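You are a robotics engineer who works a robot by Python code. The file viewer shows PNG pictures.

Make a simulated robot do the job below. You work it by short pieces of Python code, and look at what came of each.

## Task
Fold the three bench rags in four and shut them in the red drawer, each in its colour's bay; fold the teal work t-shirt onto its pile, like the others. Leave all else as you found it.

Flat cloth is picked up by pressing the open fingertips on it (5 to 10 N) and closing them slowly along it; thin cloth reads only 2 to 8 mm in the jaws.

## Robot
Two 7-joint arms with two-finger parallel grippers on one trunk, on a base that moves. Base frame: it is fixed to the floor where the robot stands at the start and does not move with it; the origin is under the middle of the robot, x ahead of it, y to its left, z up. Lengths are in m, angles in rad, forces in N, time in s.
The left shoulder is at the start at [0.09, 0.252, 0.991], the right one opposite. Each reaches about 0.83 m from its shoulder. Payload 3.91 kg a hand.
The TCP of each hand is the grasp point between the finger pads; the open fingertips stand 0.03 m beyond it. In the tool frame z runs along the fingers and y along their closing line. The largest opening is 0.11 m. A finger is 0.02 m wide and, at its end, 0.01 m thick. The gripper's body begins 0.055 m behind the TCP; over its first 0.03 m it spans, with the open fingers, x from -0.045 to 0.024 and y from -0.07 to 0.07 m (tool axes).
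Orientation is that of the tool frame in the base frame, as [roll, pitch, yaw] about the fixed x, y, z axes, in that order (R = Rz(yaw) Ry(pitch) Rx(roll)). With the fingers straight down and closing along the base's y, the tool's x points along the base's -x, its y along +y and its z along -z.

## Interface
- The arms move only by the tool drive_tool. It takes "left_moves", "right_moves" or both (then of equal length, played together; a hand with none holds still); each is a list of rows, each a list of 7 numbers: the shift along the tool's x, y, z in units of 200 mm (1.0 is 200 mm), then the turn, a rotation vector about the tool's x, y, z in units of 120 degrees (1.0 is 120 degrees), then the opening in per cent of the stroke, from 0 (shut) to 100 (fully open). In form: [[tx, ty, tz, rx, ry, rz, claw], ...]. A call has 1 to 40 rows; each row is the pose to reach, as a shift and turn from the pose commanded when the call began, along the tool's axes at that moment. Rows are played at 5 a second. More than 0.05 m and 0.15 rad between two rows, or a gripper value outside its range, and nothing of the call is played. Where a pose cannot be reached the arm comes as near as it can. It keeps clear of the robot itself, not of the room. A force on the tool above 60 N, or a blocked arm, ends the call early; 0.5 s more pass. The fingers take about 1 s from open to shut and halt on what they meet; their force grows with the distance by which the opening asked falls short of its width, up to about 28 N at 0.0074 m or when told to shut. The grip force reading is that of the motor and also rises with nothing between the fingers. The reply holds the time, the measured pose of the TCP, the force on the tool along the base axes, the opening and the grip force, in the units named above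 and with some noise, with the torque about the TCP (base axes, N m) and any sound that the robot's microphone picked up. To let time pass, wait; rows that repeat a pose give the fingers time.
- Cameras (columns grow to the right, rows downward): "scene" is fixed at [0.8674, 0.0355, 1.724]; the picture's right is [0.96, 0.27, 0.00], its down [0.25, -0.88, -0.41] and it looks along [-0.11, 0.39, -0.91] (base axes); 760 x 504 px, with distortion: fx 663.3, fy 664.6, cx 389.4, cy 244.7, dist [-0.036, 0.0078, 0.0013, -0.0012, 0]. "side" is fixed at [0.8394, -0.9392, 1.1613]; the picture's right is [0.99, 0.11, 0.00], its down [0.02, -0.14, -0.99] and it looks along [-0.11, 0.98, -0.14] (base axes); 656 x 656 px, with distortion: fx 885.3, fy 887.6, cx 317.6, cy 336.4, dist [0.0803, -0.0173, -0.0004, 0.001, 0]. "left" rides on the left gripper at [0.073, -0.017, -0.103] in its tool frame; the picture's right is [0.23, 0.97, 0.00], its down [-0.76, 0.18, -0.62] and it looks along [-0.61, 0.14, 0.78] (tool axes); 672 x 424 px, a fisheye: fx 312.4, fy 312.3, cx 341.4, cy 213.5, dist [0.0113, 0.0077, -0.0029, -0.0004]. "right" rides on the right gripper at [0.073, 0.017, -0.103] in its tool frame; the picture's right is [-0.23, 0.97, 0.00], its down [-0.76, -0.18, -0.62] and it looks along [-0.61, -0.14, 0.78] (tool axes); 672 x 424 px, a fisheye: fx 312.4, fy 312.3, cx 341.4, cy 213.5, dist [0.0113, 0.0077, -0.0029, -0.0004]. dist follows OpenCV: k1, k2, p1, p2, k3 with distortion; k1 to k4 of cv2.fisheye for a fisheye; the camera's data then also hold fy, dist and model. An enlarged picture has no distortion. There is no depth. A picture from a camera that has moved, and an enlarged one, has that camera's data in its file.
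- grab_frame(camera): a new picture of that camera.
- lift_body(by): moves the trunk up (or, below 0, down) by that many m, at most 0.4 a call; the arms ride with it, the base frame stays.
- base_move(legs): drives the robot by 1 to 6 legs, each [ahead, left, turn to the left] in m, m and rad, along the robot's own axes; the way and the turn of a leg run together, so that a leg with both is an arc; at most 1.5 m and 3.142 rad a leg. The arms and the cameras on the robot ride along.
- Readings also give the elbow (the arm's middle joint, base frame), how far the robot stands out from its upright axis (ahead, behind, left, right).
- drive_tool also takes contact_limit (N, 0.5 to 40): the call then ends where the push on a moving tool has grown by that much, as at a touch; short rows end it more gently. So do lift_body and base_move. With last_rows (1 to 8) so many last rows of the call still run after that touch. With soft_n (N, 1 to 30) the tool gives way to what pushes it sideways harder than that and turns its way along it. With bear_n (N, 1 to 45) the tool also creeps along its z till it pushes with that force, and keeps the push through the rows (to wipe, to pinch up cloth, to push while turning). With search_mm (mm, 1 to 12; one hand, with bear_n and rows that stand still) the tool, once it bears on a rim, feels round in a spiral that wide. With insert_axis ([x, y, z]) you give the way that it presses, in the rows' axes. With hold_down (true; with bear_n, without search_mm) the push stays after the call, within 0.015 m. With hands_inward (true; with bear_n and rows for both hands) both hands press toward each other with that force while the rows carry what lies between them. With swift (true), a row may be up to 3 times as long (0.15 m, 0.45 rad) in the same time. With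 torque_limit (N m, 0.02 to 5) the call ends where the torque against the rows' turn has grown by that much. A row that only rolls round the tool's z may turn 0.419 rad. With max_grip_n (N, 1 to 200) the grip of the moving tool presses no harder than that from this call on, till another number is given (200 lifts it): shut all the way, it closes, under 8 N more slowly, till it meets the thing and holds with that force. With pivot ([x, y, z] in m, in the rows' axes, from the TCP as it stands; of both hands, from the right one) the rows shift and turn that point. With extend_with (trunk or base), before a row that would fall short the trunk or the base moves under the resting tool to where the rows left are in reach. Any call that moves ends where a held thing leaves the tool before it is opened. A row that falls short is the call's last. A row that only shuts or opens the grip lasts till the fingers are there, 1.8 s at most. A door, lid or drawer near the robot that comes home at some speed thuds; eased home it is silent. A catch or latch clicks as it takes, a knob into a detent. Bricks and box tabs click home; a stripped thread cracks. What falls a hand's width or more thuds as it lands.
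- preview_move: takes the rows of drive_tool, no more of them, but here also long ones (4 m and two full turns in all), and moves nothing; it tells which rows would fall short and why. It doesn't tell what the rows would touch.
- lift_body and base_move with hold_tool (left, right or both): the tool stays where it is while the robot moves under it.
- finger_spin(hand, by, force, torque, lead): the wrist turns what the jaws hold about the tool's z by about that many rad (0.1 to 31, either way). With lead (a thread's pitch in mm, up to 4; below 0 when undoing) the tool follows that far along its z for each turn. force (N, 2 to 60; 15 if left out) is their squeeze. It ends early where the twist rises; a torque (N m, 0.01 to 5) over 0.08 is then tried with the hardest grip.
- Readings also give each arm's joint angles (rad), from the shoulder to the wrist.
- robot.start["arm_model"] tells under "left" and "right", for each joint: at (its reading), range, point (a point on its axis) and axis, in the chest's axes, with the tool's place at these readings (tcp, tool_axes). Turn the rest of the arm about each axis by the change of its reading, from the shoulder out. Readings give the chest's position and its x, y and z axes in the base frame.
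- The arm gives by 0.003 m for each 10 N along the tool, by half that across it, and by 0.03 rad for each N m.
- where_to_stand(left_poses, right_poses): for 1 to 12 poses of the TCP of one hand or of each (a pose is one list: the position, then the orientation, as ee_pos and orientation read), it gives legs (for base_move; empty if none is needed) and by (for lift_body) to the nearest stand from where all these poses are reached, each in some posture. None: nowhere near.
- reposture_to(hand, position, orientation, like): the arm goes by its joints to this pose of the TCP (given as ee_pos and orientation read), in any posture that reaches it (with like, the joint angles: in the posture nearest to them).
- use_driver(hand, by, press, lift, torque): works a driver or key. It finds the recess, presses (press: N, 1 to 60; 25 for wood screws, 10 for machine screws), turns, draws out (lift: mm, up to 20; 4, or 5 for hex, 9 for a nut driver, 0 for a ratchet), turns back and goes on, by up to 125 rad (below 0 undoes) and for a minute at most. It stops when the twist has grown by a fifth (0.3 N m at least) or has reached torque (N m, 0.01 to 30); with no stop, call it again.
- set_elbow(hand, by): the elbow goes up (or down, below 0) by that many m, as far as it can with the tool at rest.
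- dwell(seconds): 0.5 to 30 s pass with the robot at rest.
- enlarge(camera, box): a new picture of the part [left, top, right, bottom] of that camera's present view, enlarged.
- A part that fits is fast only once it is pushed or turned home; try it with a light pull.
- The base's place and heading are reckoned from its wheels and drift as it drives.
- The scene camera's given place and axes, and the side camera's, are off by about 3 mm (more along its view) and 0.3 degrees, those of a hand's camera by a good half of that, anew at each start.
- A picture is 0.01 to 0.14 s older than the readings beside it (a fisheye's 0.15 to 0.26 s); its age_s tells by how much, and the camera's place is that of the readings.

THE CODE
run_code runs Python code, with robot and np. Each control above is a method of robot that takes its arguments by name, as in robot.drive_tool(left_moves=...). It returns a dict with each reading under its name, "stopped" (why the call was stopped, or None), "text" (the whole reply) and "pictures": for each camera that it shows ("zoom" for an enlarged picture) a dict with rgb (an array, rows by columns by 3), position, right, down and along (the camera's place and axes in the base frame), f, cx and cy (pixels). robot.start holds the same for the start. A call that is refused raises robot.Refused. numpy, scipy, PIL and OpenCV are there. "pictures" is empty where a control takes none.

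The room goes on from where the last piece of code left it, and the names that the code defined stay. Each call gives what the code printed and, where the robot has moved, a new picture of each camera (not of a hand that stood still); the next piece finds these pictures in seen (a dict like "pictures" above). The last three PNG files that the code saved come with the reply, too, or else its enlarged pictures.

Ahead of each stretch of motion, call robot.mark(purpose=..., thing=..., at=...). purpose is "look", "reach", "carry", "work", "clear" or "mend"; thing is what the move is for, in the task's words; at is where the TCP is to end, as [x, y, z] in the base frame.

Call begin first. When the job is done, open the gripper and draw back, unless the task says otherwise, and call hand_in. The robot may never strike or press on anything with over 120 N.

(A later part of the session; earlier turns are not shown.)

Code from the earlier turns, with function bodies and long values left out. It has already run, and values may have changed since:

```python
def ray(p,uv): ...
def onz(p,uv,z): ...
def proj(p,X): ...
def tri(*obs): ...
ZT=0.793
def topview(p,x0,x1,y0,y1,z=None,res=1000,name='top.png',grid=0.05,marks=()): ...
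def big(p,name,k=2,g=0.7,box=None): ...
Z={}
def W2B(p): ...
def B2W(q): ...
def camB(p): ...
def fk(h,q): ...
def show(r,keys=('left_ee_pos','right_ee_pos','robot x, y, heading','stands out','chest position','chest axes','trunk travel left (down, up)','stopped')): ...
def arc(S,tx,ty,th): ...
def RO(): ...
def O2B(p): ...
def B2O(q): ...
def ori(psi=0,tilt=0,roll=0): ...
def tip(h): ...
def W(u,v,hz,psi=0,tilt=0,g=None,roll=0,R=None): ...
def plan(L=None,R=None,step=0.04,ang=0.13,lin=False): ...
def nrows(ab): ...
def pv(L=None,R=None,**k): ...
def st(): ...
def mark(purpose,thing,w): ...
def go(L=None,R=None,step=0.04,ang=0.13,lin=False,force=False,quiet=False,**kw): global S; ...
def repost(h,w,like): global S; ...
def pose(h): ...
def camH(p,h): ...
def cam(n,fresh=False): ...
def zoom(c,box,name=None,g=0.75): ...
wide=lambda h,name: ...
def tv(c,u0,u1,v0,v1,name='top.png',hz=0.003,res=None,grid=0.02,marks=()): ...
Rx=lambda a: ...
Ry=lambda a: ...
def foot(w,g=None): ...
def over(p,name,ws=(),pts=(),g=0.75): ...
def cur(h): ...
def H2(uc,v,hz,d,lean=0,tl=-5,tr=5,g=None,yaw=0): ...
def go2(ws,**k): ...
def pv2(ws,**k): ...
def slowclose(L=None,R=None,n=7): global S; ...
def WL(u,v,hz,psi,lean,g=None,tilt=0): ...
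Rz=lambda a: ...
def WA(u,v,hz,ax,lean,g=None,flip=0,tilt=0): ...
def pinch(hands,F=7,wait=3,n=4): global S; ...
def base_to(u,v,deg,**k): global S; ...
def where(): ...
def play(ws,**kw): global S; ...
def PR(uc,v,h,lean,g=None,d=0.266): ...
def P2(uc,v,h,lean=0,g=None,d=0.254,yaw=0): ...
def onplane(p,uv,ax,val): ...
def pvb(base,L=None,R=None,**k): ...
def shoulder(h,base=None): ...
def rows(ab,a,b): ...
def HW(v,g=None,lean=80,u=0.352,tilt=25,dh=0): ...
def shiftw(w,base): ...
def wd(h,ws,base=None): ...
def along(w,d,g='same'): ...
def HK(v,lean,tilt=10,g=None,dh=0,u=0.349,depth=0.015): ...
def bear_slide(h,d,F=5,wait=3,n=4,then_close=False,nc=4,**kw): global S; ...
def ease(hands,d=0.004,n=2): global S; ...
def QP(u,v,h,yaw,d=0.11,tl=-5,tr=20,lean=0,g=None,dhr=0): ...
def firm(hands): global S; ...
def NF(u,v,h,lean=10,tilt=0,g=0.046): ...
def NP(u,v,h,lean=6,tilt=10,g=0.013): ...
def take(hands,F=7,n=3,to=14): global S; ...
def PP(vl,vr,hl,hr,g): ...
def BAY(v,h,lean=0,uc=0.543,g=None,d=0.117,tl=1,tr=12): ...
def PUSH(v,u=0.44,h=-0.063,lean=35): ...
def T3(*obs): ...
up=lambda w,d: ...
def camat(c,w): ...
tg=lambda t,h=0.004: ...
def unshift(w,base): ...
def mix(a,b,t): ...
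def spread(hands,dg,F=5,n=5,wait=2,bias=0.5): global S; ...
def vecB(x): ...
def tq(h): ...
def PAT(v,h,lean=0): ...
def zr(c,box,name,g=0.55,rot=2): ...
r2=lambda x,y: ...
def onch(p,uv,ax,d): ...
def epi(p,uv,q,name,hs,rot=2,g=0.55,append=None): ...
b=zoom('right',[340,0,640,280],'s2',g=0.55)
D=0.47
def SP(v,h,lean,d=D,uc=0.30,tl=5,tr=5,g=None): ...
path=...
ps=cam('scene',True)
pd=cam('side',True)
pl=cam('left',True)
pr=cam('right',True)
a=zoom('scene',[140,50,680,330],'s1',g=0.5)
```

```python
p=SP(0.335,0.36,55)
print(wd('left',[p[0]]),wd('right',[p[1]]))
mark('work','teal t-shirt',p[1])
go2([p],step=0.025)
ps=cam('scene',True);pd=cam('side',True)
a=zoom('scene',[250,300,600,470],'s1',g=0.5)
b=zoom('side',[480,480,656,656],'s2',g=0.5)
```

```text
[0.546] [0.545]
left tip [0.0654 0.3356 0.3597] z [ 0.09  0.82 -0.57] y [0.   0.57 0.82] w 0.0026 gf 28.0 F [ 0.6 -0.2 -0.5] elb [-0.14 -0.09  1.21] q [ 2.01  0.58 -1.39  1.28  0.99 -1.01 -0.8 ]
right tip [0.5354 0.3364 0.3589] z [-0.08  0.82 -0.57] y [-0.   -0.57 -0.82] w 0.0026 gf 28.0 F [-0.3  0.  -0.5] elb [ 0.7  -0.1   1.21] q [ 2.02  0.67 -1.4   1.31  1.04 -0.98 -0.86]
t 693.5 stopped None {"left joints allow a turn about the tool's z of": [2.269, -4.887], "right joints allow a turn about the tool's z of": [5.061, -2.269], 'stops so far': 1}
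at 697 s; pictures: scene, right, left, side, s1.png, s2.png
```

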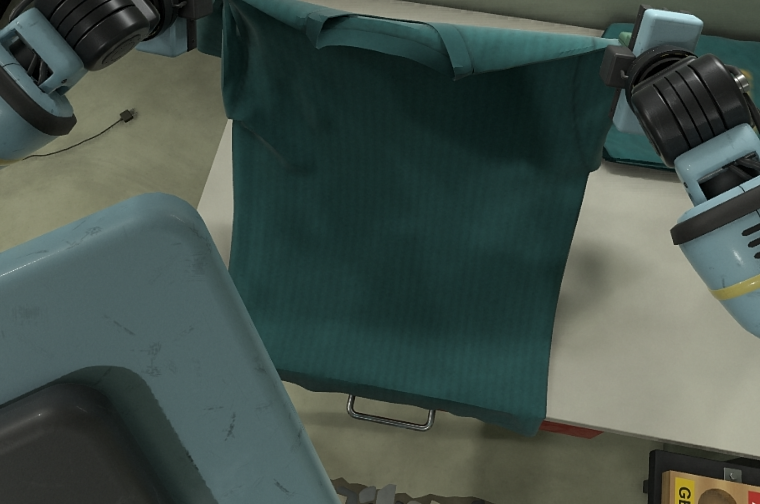

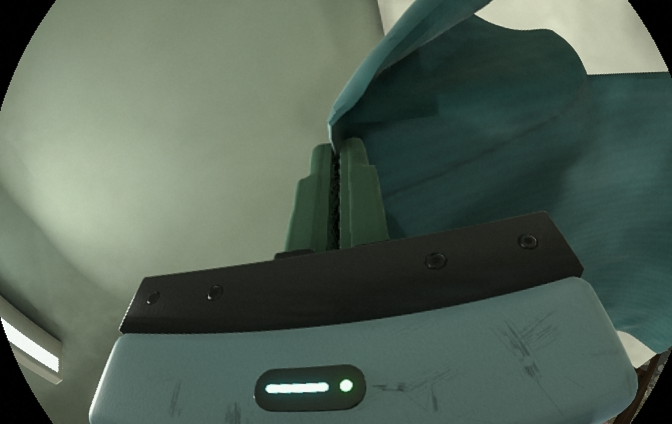

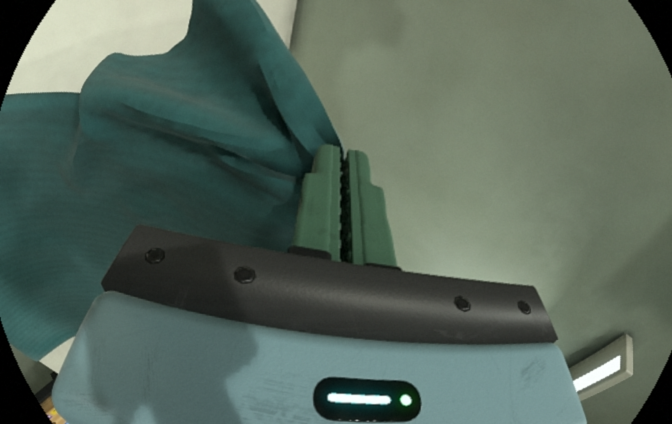

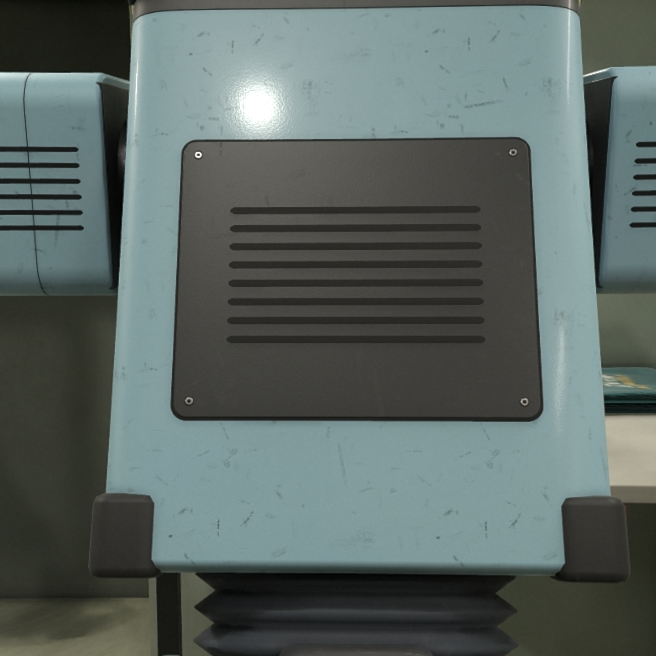

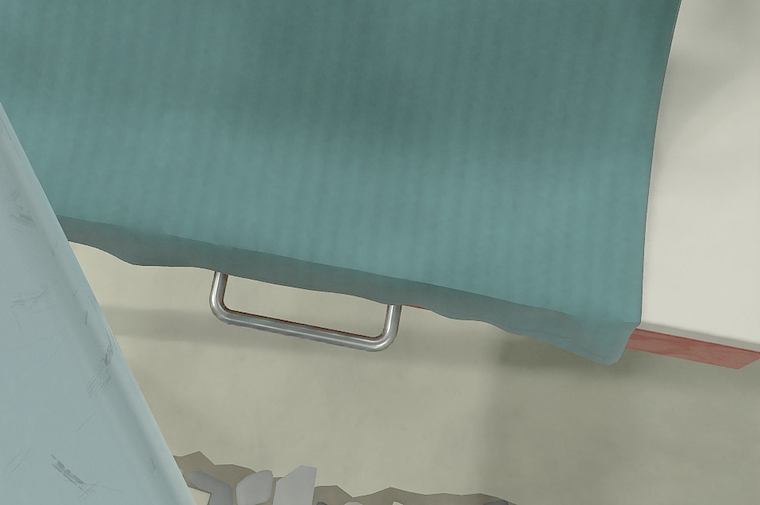

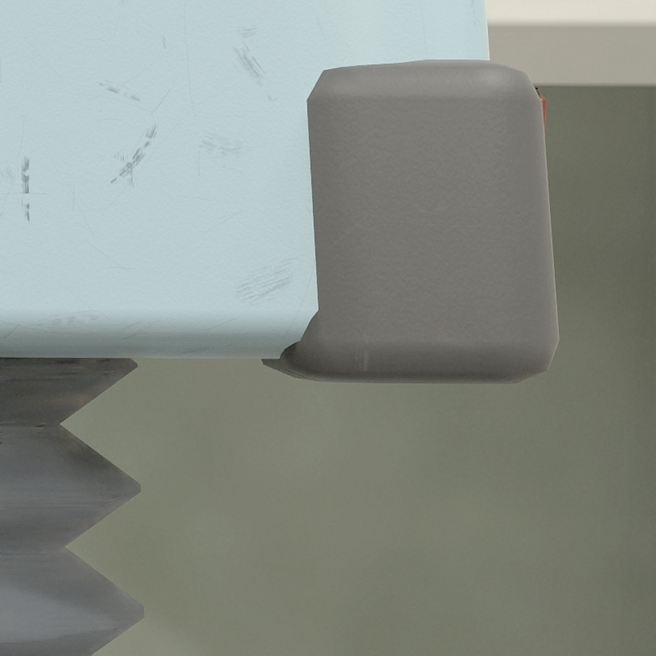

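```python
pr=cam('right',True)
c=zoom('right',[520,0,672,150],'s3',g=0.55);a2=zoom('scene',[500,130,640,440],'s1',g=0.5)
print(T3((ps,(590,172)),(pr,(588,75))))
# side edge from scene, assuming u goes linearly 0.551..0.559
for x in [(590,172),(577,215),(565,265),(556,310),(550,360),(546,415)]:
    print(x,[onplane(ps,x,0,u) for u in (0.553,0.558)])
```

```text
(array([0.5532, 0.2681, 0.2127]), [0.001, 0.001])
(590, 172) [array([0.553 , 0.2652, 0.2157]), array([0.558 , 0.2789, 0.1943])]
(577, 215) [array([0.553 , 0.2318, 0.1615]), array([0.558 , 0.2445, 0.1386])]
(565, 265) [array([0.553 , 0.1804, 0.1136]), array([0.558 , 0.1916, 0.0892])]
(556, 310) [array([0.553 , 0.1274, 0.081 ]), array([0.558 , 0.137 , 0.0556])]
(550, 360) [array([0.553 , 0.06  , 0.0722]), array([0.558 , 0.0676, 0.0466])]
(546, 415) [array([ 0.553 , -0.0141,  0.0804]), array([ 0.558 , -0.0087,  0.055 ])]
at 697 s; pictures: s3.png, s1.png
```

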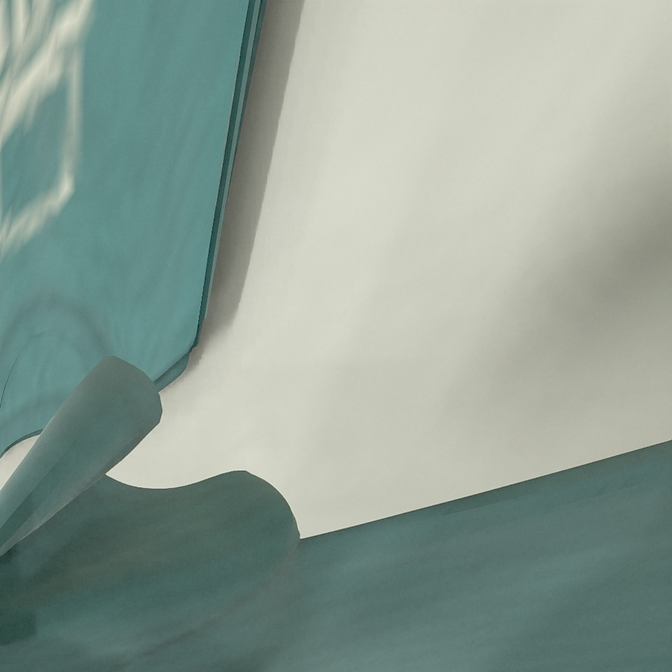

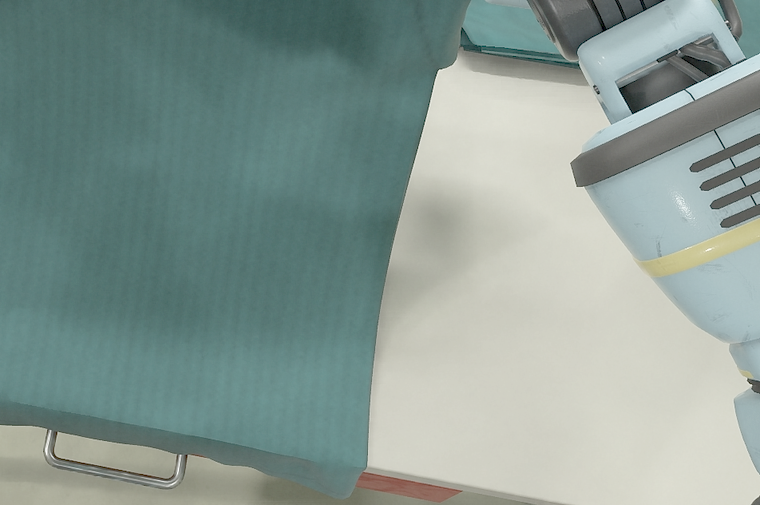

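```python
path=[SP(0.362,0.36,58),SP(0.335,0.315,56)]
for th,r in [(90,0.285),(72,0.275),(54,0.272),(36,0.276),(16,0.286)]:
    path.append(SP(0.265-r*np.cos(np.radians(th)),0.005+r*np.sin(np.radians(th)),52))
print([np.round([p[1][0][1]+0.03*p[1][1][1,2],p[1][0][2]+0.03*p[1][1][2,2]-ZT],3).tolist() for p in path])
print(wd('left',[p[0] for p in path]),pv2(path+[SP(-0.018,0.012,52)]))
mark('work','teal t-shirt',SP(-0.018,0.012,52)[1])
go2(path,step=0.025)
```

```text
[[0.362, 0.36], [0.335, 0.315], [0.265, 0.29], [0.18, 0.267], [0.105, 0.225], [0.042, 0.167], [-0.01, 0.084]]
[0.564, 0.537, 0.476, 0.39, 0.317, 0.269, 0.267] (15, 'right hand would fall short: row 12 (row 12: joint 4 at its end (1 is at the shoulder); short by 0.021 m and 0.0 rad; another posture of the arm reaches the last pose; with extend_with the robot looks for a place from which the rows are in reach)')
PREVIEW right hand would fall short: row 19 (row 19: joint 4 at its end (1 is at the shoulder); short by 0.012 m and 0.0 rad; another posture of the arm reaches the last pose; with extend_with the robot looks for a place from which the rows are in reach)
Traceback (most recent call last):
  File "code270", line 7, in <module>
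    go2(path,step=0.025)
    ~~~^^^^^^^^^^^^^^^^^
  File "code34", line 6, in go2
    def go2(ws,**k): return go([w[0] for w in ws],[w[1] for w in ws],**k)
                            ~~^^^^^^^^^^^^^^^^^^^^^^^^^^^^^^^^^^^^^^^^^^^
  File "code15", line 9, in go
    if not force: raise RuntimeError('not in reach')
                  ^^^^^^^^^^^^^^^^^^^^^^^^^^^^^^^^^^
RuntimeError: not in reach
at 697 s; pictures: scene, side
```

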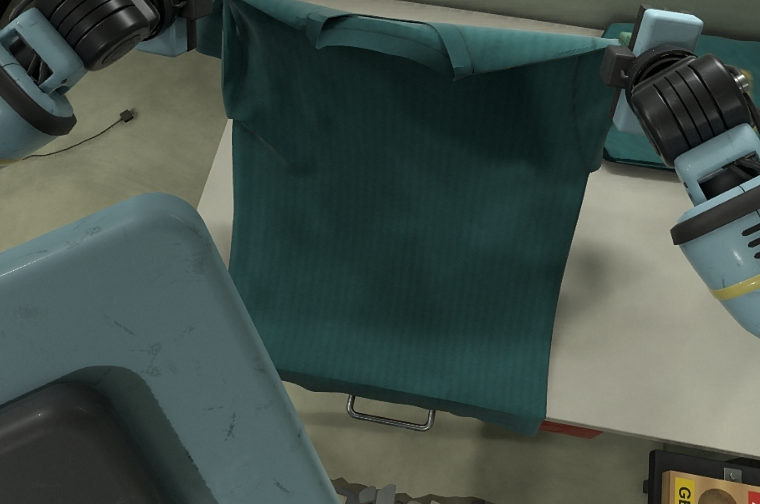

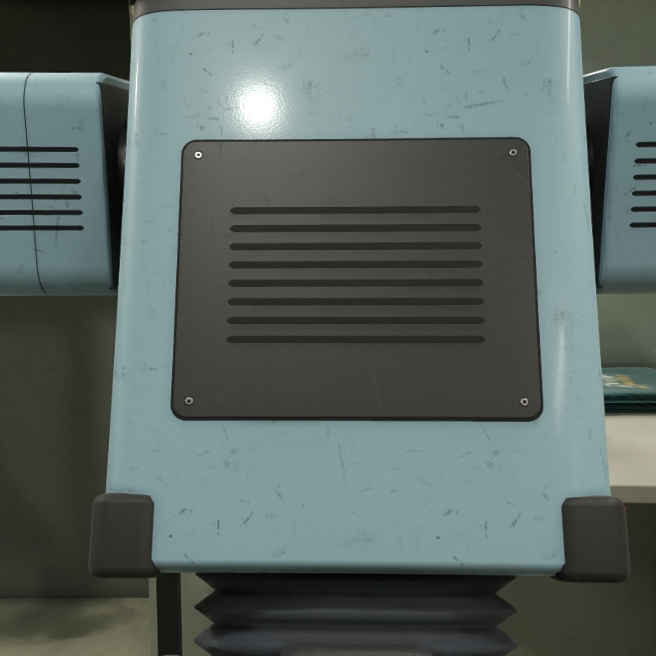

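```python
path=[SP(0.362,0.36,58),SP(0.335,0.315,55)]
for th,r,ln in [(90,0.285,50),(72,0.275,44),(54,0.272,38),(36,0.276,33),(16,0.286,30)]:
    path.append(SP(0.265-r*np.cos(np.radians(th)),0.005+r*np.sin(np.radians(th)),ln))
print(wd('right',[p[1] for p in path]),pv2(path+[SP(-0.018,0.012,35)]))
go2(path,step=0.025)
a=zoom('scene',[200,180,680,500],'s1',g=0.5)
```

```text
[0.564, 0.539, 0.48, 0.411, 0.352, 0.308, 0.29] (15, 'every row is in reach')
left tip [ 0.0677 -0.0096  0.084 ] z [ 0.09  0.5  -0.86] y [-0.01  0.86  0.5 ] w 0.0026 gf 27.8 F [0.5 0.  0. ] elb [-0.26 -0.21  1.12] q [ 1.56  1.06 -1.61  2.4   0.65 -1.28 -0.12]
right tip [ 0.5363 -0.011   0.0849] z [-0.09  0.49 -0.86] y [-0.   -0.87 -0.5 ] w 0.0026 gf 27.6 F [-0.7 -0.   0. ] elb [ 0.83 -0.25  1.14] q [ 1.58  1.23 -1.64  2.41  0.69 -1.16 -0.22]
t 702.0 stopped None {"left joints allow a turn about the tool's z of": [3.316, -4.538], "right joints allow a turn about the tool's z of": [3.316, -3.142], 'stops so far': 1}
at 703 s; pictures: scene, right, left, side, s1.png
```

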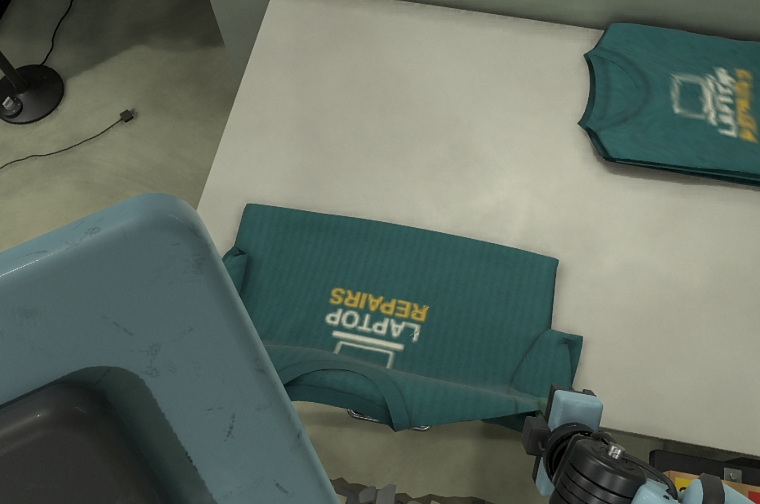

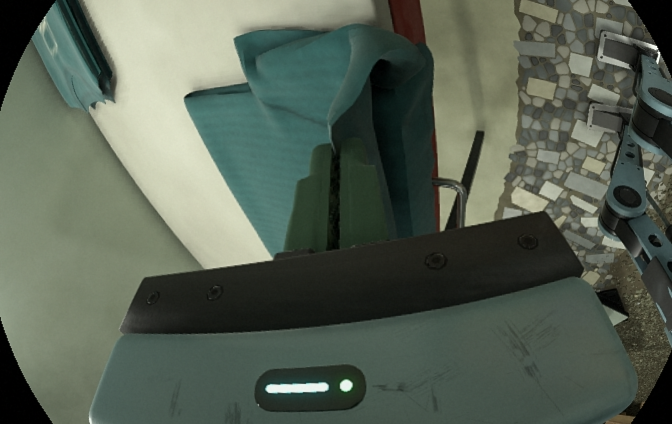

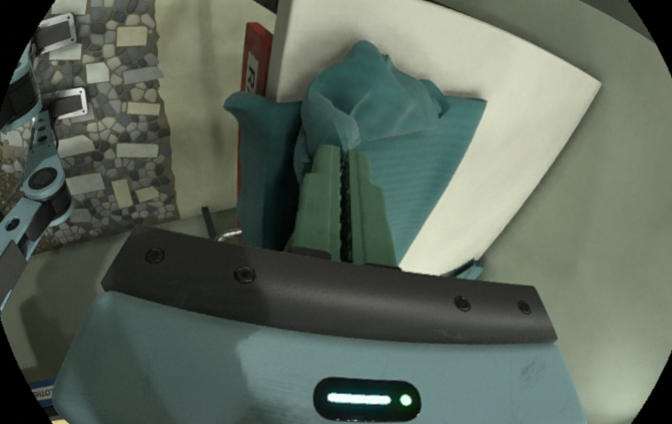

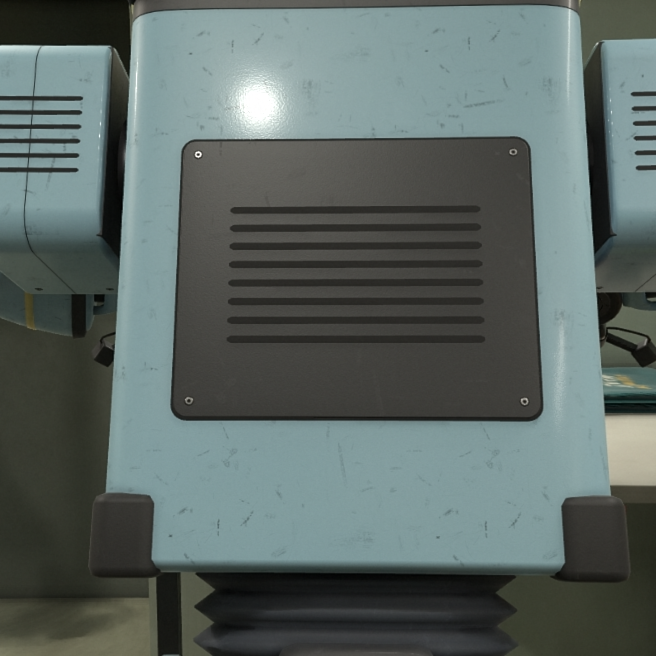

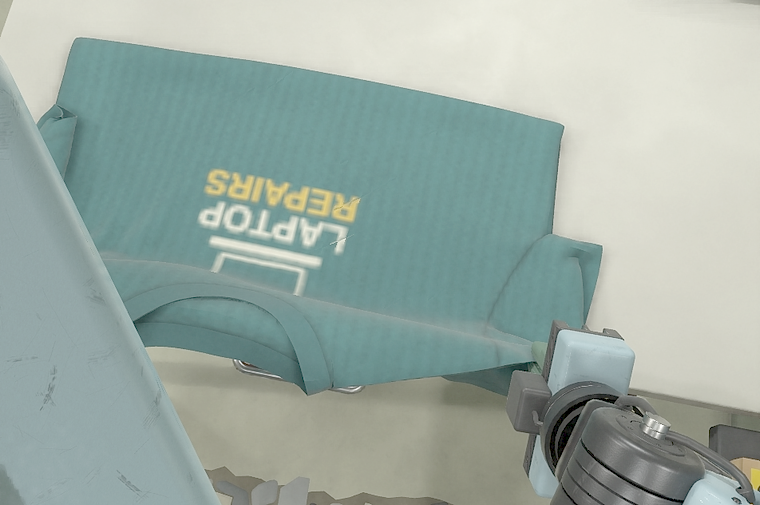

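```python
q=tv('scene',0.0,0.66,-0.12,0.34,'s1.png',hz=0.008,grid=0.02)
pr=cam('right',True);ps=cam('scene',True)
b=zoom('right',[0,0,240,200],'s2',g=0.6)
c=zoom('right',[280,0,520,240],'s3',g=0.55)
```

```text
at 703 s; pictures: s1.png, s2.png, s3.png
```

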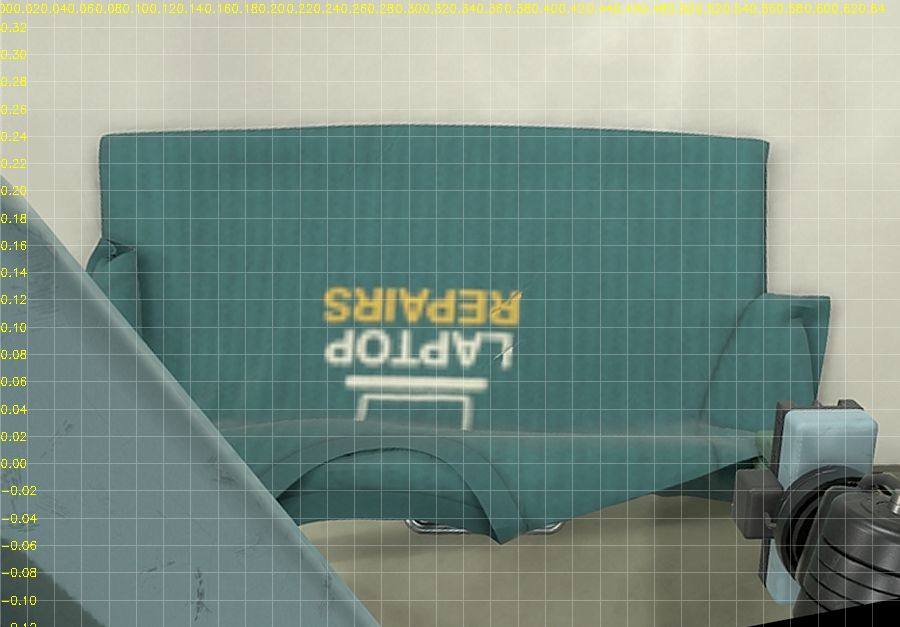

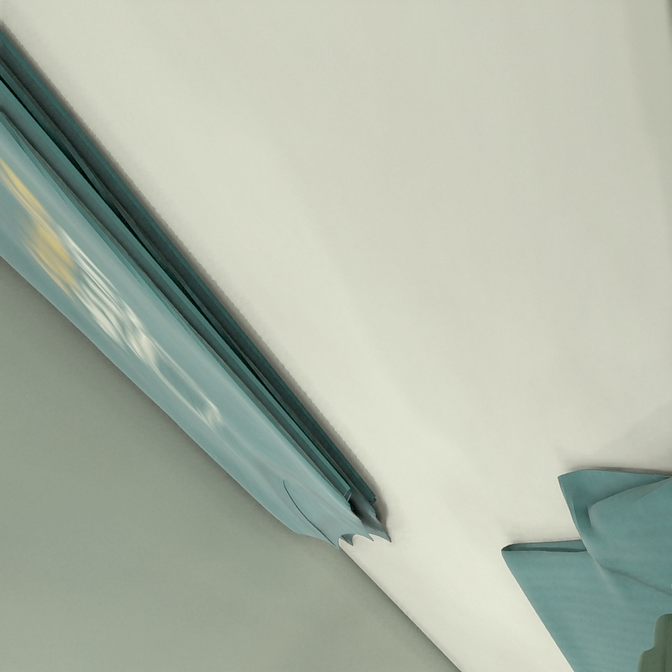

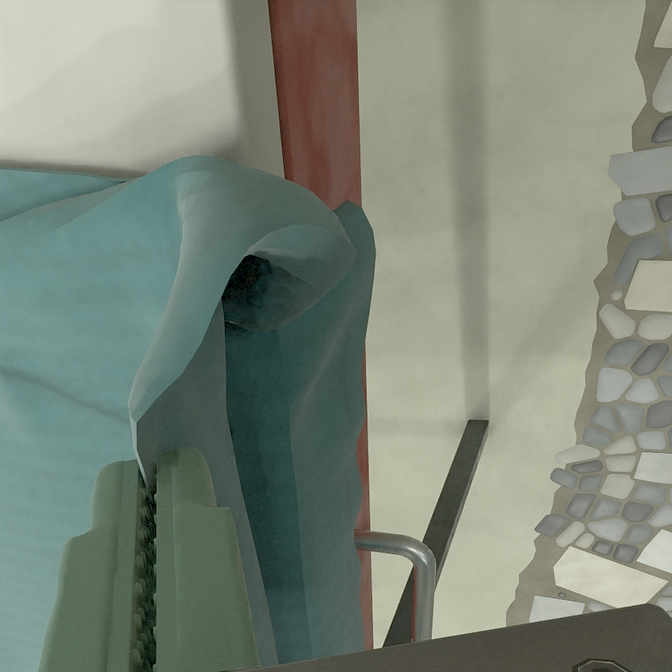

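```python
for v in (-0.008,-0.016,-0.024): print(v,[onplane(c,x,1,v) for x in [(357,205),(373,250),(362,420),(358,530)]])
print('handle root',onplane(c,(358,540),1,0.0),'table edge',onplane(c,(268,20),1,0.0),onplane(c,(240,150),1,0.0))
b=zoom('right',[0,0,120,60],'s2',g=0.6)
b2=zoom('scene',[560,0,760,200],'s1',g=0.6)
print(onz(b,(10,10),ZT+0.03))
```

```text
-0.008 [array([ 0.5473, -0.008 , -0.0781]), array([ 0.5252, -0.008 , -0.0977]), array([ 0.4608, -0.008 , -0.0786]), array([ 0.4059, -0.008 , -0.0683])]
-0.016 [array([ 0.5548, -0.016 , -0.0517]), array([ 0.5348, -0.016 , -0.0694]), array([ 0.4769, -0.016 , -0.0522]), array([ 0.4275, -0.016 , -0.0429])]
-0.024 [array([ 0.5622, -0.024 , -0.0253]), array([ 0.5445, -0.024 , -0.041 ]), array([ 0.4931, -0.024 , -0.0258]), array([ 0.4491, -0.024 , -0.0175])]
handle root [ 0.3776  0.     -0.0932] table edge [ 0.6065  0.     -0.0309] [ 0.5842  0.     -0.0041]
[0.816  0.3178 0.823 ]
at 703 s; pictures: s2.png, s1.png
```

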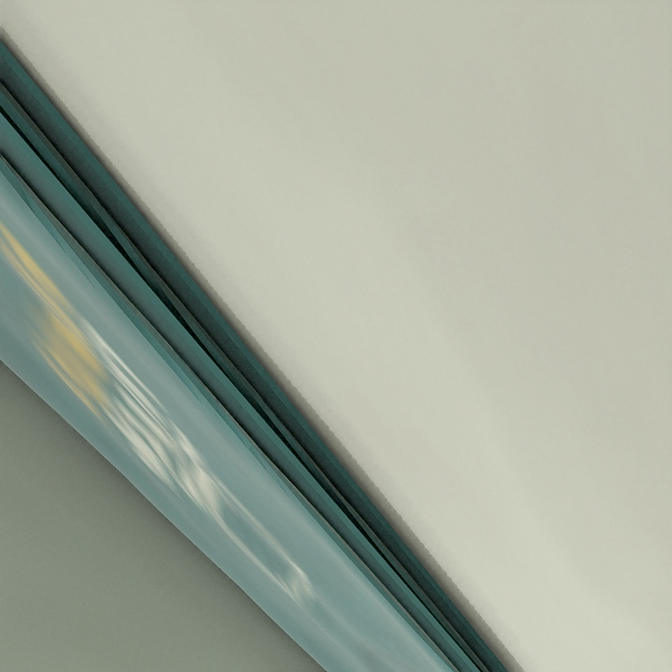

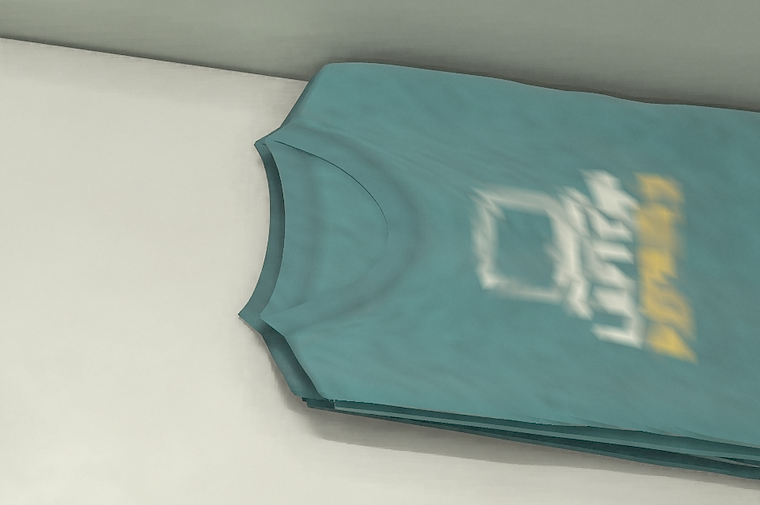

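```python
for c_,box,n in [('scene',[740,0,760,300],'s1'),('right',[0,0,200,10],'s2'),('side',[640,250,656,550],'s3')]:
    try: zoom(c_,box,n,g=0.6)
    except Exception as e: print(c_,e)
```

```text
at 703 s; pictures: s1.png, s2.png, s3.png
```

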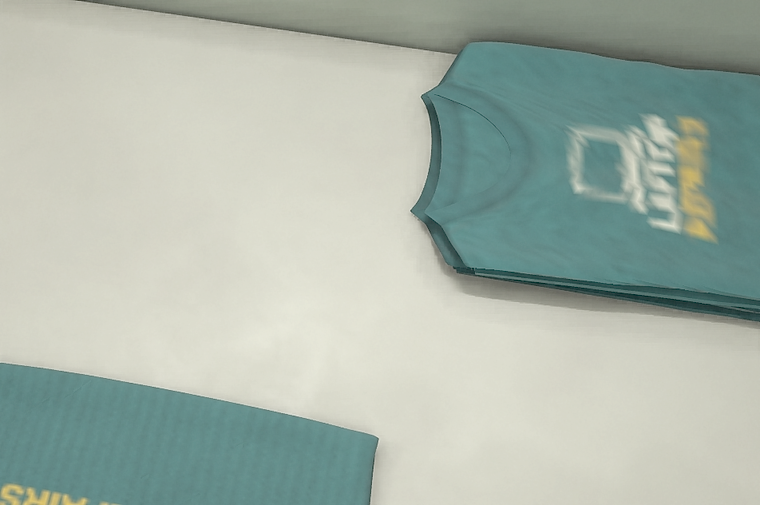

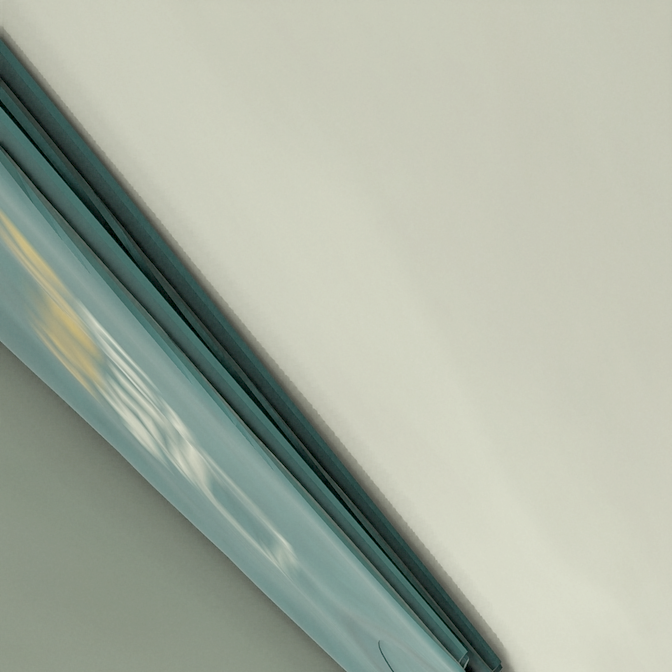

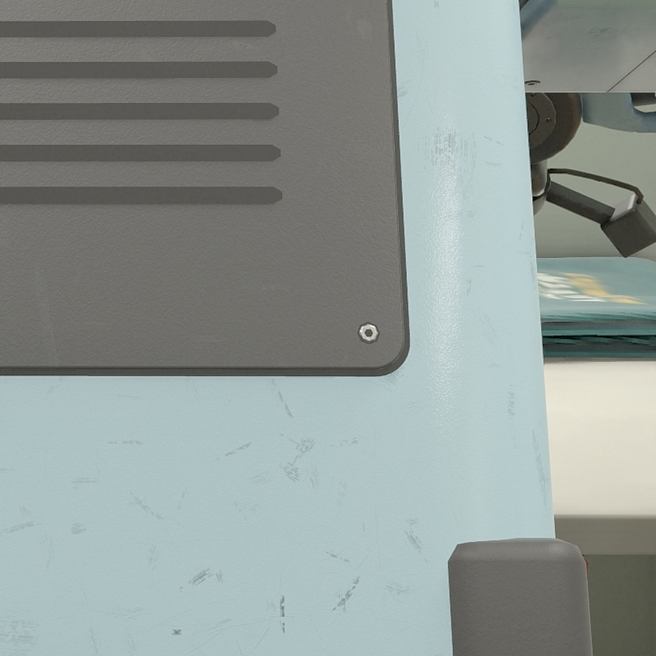

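```python
z=zoom('side',[590,330,656,420],'s3',g=0.6)
print(onplane(Z['s3'],(600,270),1,0.69))
print(onz(Z['s2'],(0,35),ZT+0.0),onz(Z['s2'],(0,345),ZT+0.04))
```

```text
[0.9157 0.69   0.0417]
[0.8586 0.423  0.793 ] [0.8478 0.6892 0.833 ]
at 703 s; pictures: s3.png
```

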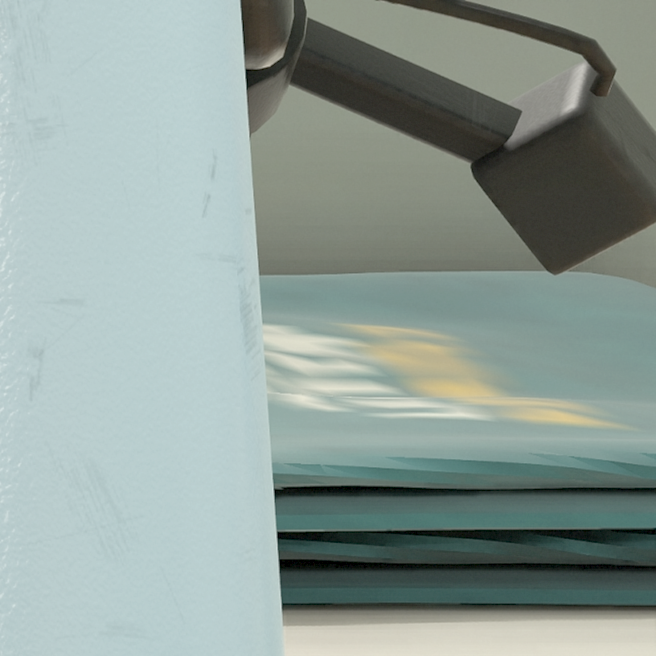

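```python
pp=camat('left',W(0.3101,0.1301,0.2497,-90,62))
for x,h in [((447,93),0.02),((452,97),0.035),((525,125),0.035),((607,121),0.035),((611,107),0.02),((505,57),0.0)]:
    print(x,onz(pp,x,ZT+h).round(3))
print(onplane(z,(650,287),1,0.69))
```

```text
(447, 93) [0.896 0.423 0.813]
(452, 97) [0.867 0.425 0.828]
(525, 125) [0.875 0.668 0.828]
(607, 121) [0.591 0.674 0.828]
(611, 107) [0.557 0.638 0.813]
(505, 57) [0.625 0.409 0.793]
[0.9302 0.69   0.0368]
at 703 s; pictures: none, as the robot has not moved
```

```python
a=zoom('scene',[440,385,560,465],'s1',g=0.5)
c=zoom('right',[370,10,490,200],'s2',g=0.5)
d=zoom('left',[190,70,330,260],'s3',g=0.5)
```

```text
at 703 s; pictures: s1.png, s2.png, s3.png
```

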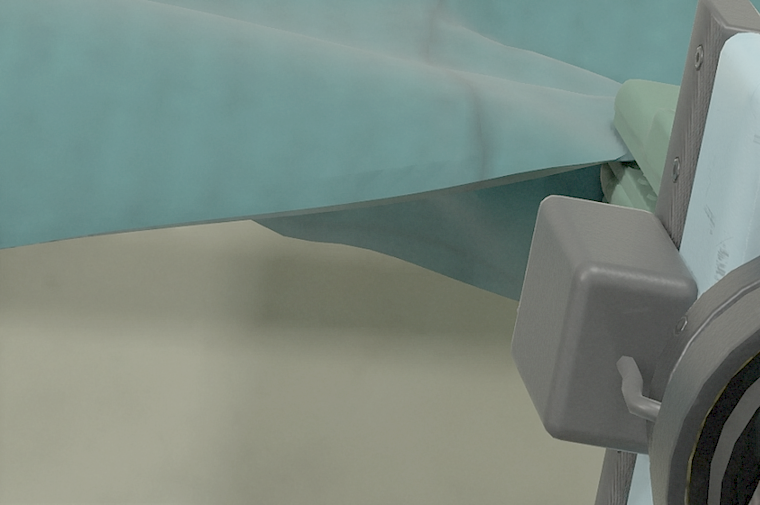

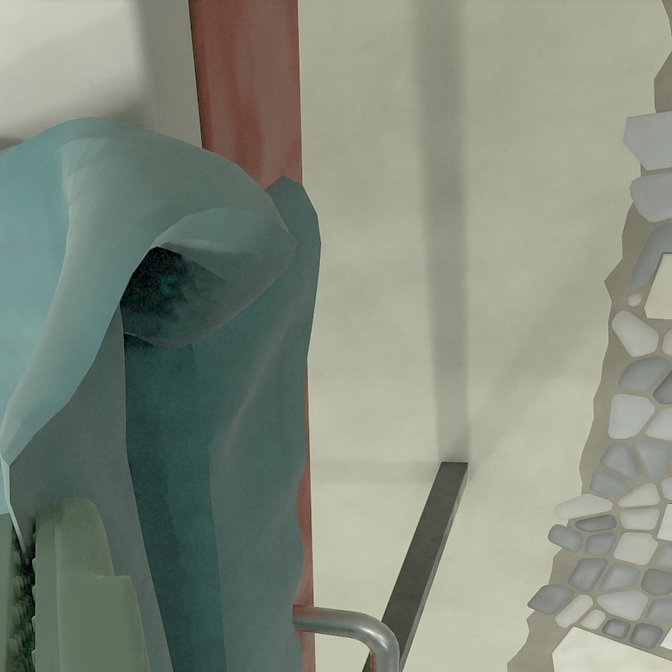

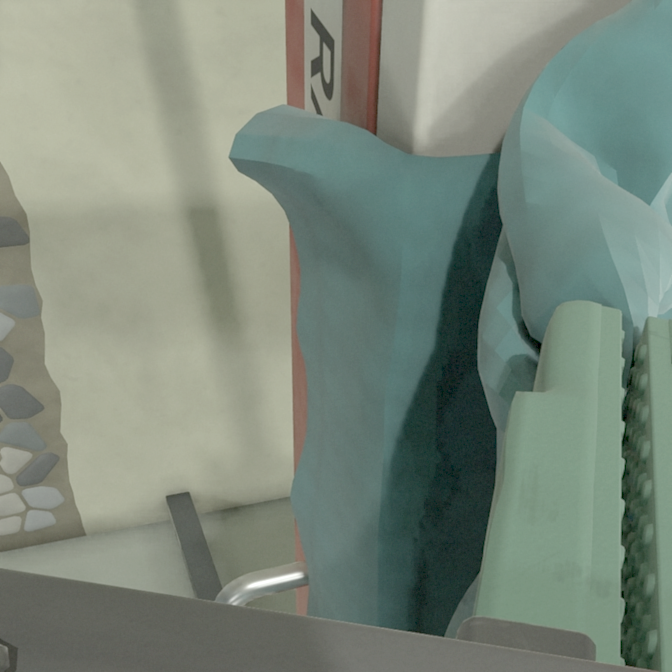

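```python
out=[(303,185),(320,245),(312,310),(303,370),(305,450),(297,500),(302,560),(295,605)]
oy=np.array([o[1] for o in out]);ox=np.array([o[0] for o in out])
for x in [(255,222),(285,236),(345,246),(420,268),(515,300)]:
    best=None
    for h in np.arange(-0.12,0.0,0.001):
        X=onz(a,x,ZT+h)+np.array([-0.008,-0.006,0]);p=proj(c,X)[0];e=abs(p[0]-np.interp(p[1],oy,ox))
        if best is None or e<best[0]: best=(e,X,p)
    print(x,round(best[0],1),(best[1]-[0,0,ZT]).round(4),best[2].round())
```

```text
(255, 222) 0.1 [ 0.4748 -0.0223 -0.026 ] [298. 518.]
(285, 236) 0.1 [ 0.4805 -0.0265 -0.013 ] [299. 528.]
(345, 246) 0.1 [ 0.4963 -0.0225 -0.033 ] [305. 438.]
(420, 268) 0.2 [ 0.5115 -0.0269 -0.018 ] [304. 414.]
(515, 300) 4.1 [ 0.5304 -0.0329 -0.001 ] [307. 374.]
at 703 s; pictures: none, as the robot has not moved
```

```python
path=[SP(0.06,0.155,33),SP(0.15,0.25,40),SP(0.235,0.32,48),SP(0.29,0.305,52),SP(0.305,0.272,52),SP(0.225,0.258,47),SP(0.13,0.172,40),SP(0.05,0.098,34),SP(0.012,0.06,32)]
print(pv2(path+[SP(-0.012,0.012,35)]))
mark('mend','teal t-shirt',SP(-0.012,0.012,35)[1])
go2(path,step=0.028)
q=tv('scene',0.0,0.66,-0.12,0.34,'s1.png',hz=0.008,grid=0.02)
```

```text
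(22, 'every row is in reach')
left tip [0.0648 0.0115 0.0603] z [ 0.09  0.53 -0.84] y [0.   0.85 0.53] w 0.0026 gf 27.9 F [ 0.6 -0.2  0. ] elb [-0.25 -0.2   1.11] q [ 1.53  1.03 -1.64  2.31  0.57 -1.22 -0.13]
right tip [0.5348 0.0109 0.0606] z [-0.09  0.53 -0.85] y [ 0.01 -0.85 -0.53] w 0.0026 gf 27.9 F [-1.1  0.1 -0.1] elb [ 0.82 -0.24  1.12] q [ 1.52  1.18 -1.63  2.33  0.6  -1.12 -0.22]
t 709.0 stopped None {"left joints allow a turn about the tool's z of": [3.316, -4.538], "right joints allow a turn about the tool's z of": [4.712, -3.142], 'stops so far': 1}
at 710 s; pictures: scene, right, left, side, s1.png
```

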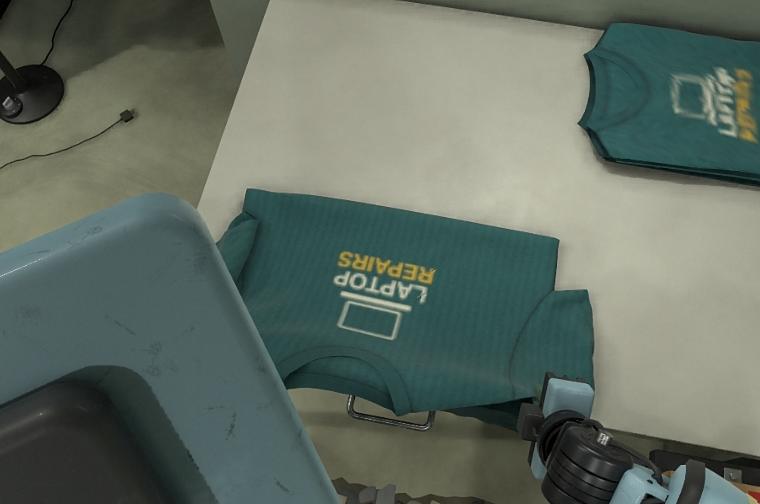

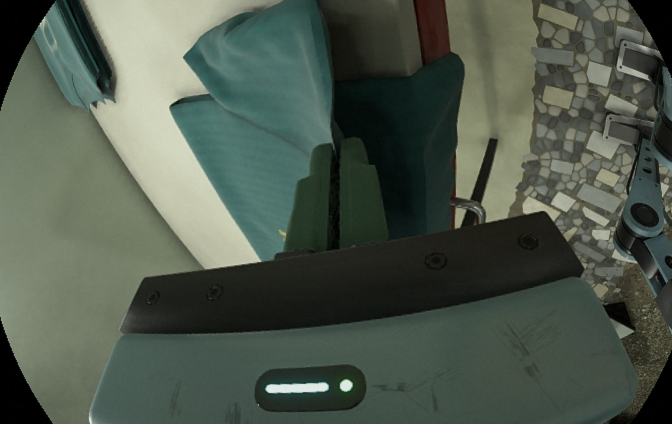

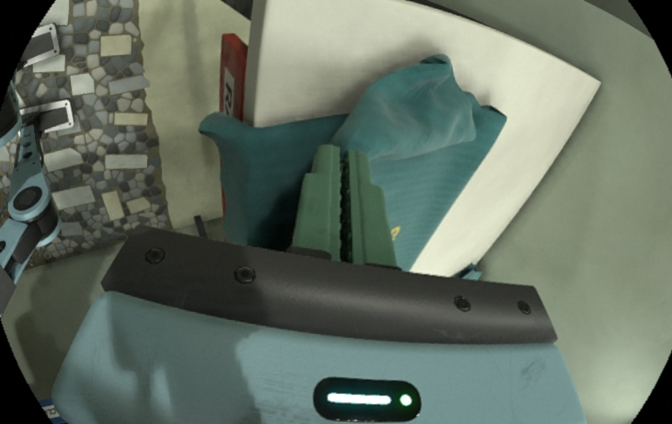

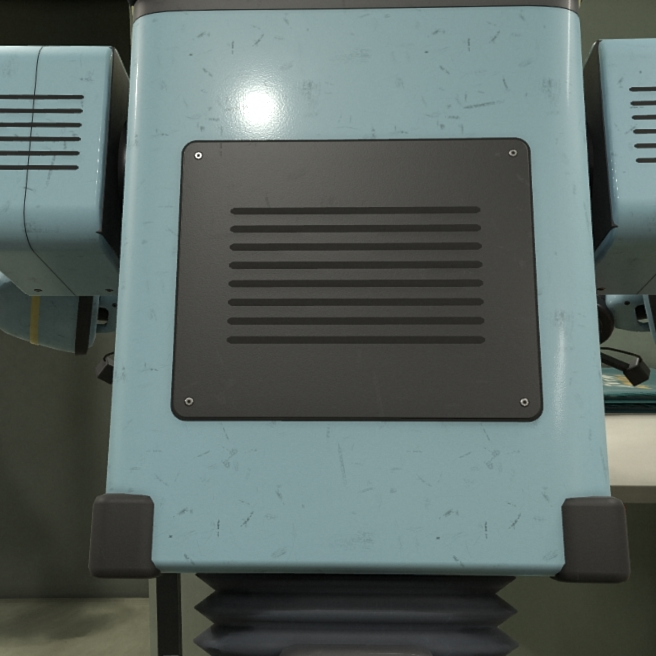

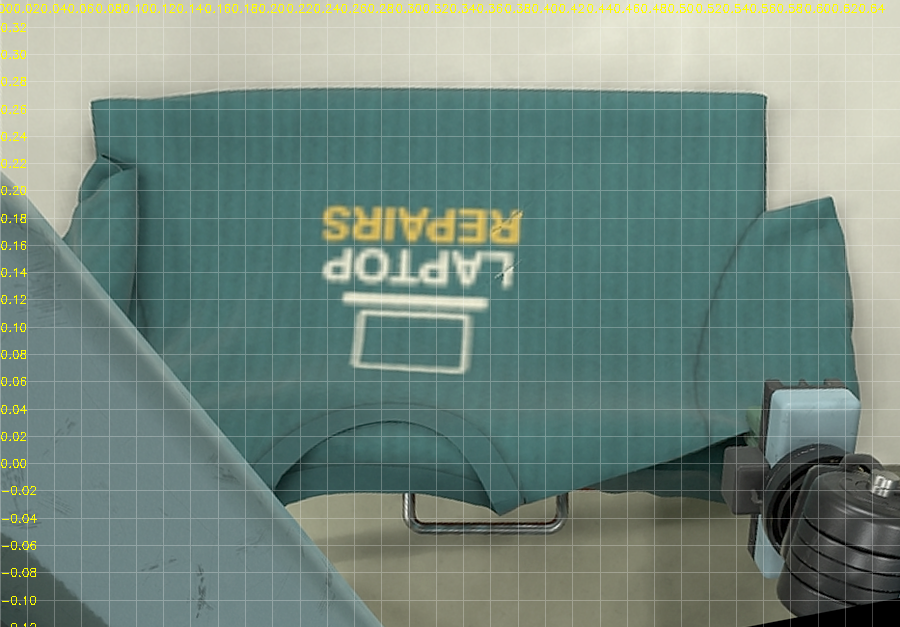

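```python
ps=cam('scene',True);pd=cam('side',True)
def toolray(p,uv,w):
    d=ray(p,uv)[0];o=np.array(p['position']);return w[1].T@(o-w[0]),w[1].T@d
def tri2(rs):
    A=np.zeros((3,3));b=np.zeros(3)
    for o,d in rs: M=np.eye(3)-np.outer(d,d);A+=M;b+=M@o
    x=np.linalg.solve(A,b);return x.round(3),[round(float(np.linalg.norm(np.cross(x-o,d))),3) for o,d in rs]
print('right box',tri2([toolray(ps,(580,229),W(0.357,0.1591,0.3866,82,82)),toolray(pd,(637,371),cur('right'))]))
print('left box',tri2([toolray(ps,(238,211),W(0.3101,0.1301,0.2497,-90,62)),toolray(pd,(435,339),W(0.4739,0.1622,0.3244,-110,130))]))
RL3=Rx(85)@ori(-90,0)
for R3 in (ori(180,-22),ori(0,22)):
    L=[SP(-0.036,0.006,38)[0],W(0.09,-0.10,0.05,R=Rx(55)@ori(-90,0)),W(0.42,-0.10,-0.02,R=RL3),W(0.432,-0.012,-0.022,R=RL3),W(0.432,-0.012,0.004,R=RL3)]
    R=[SP(-0.036,0.006,38)[1],along(SP(-0.036,0.006,38)[1],-0.07),W(0.46,0.22,0.09,R=R3),W(0.447,0.255,0.06,R=R3),W(0.447,0.255,0.005,R=R3)]
    print(wd('left',L),wd('right',R),pv(L,R))
```

```text
right box (array([ 0.084,  0.015, -0.124]), [0.005, 0.005])
left box (array([ 0.079, -0.014, -0.111]), [0.001, 0.001])
[0.303, 0.251, 0.567, 0.593, 0.576] [0.302, 0.234, 0.531, 0.573, 0.588] (23, 'left hand would fall short: row 4, 5, 6, 19, 20, 21, 22, 23 (row 4: joint 4 at its end (1 is at the shoulder); short by 0.012 m and 0.035 rad; the last pose is in reach with the trunk moved by -0.05 m; with extend_with the robot looks for a place from which the rows are in reach)\nright hand would fall short: row 4, 5, 6, 7, 8 (row 4: joint 4 at its end (1 is at the shoulder); short by 0.012 m and 0.0 rad; another posture of the arm reaches the last pose; with extend_with the robot looks for a place from which the rows are in reach)')
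[0.303, 0.251, 0.567, 0.593, 0.576] [0.302, 0.234, 0.531, 0.573, 0.588] (23, 'left hand would fall short: row 4, 5, 6, 19, 20, 21, 22, 23 (row 4: joint 4 at its end (1 is at the shoulder); short by 0.014 m and 0.035 rad; the last pose is in reach with the trunk moved by -0.05 m; with extend_with the robot looks for a place from which the rows are in reach)\nright hand would fall short: row 4, 5, 6, 7, 8 (row 4: joint 4 at its end (1 is at the shoulder); short by 0.013 m and 0.0 rad; another posture of the arm reaches the last pose; with extend_with the robot looks for a place from which the rows are in reach)')
at 710 s; pictures: scene, side
```

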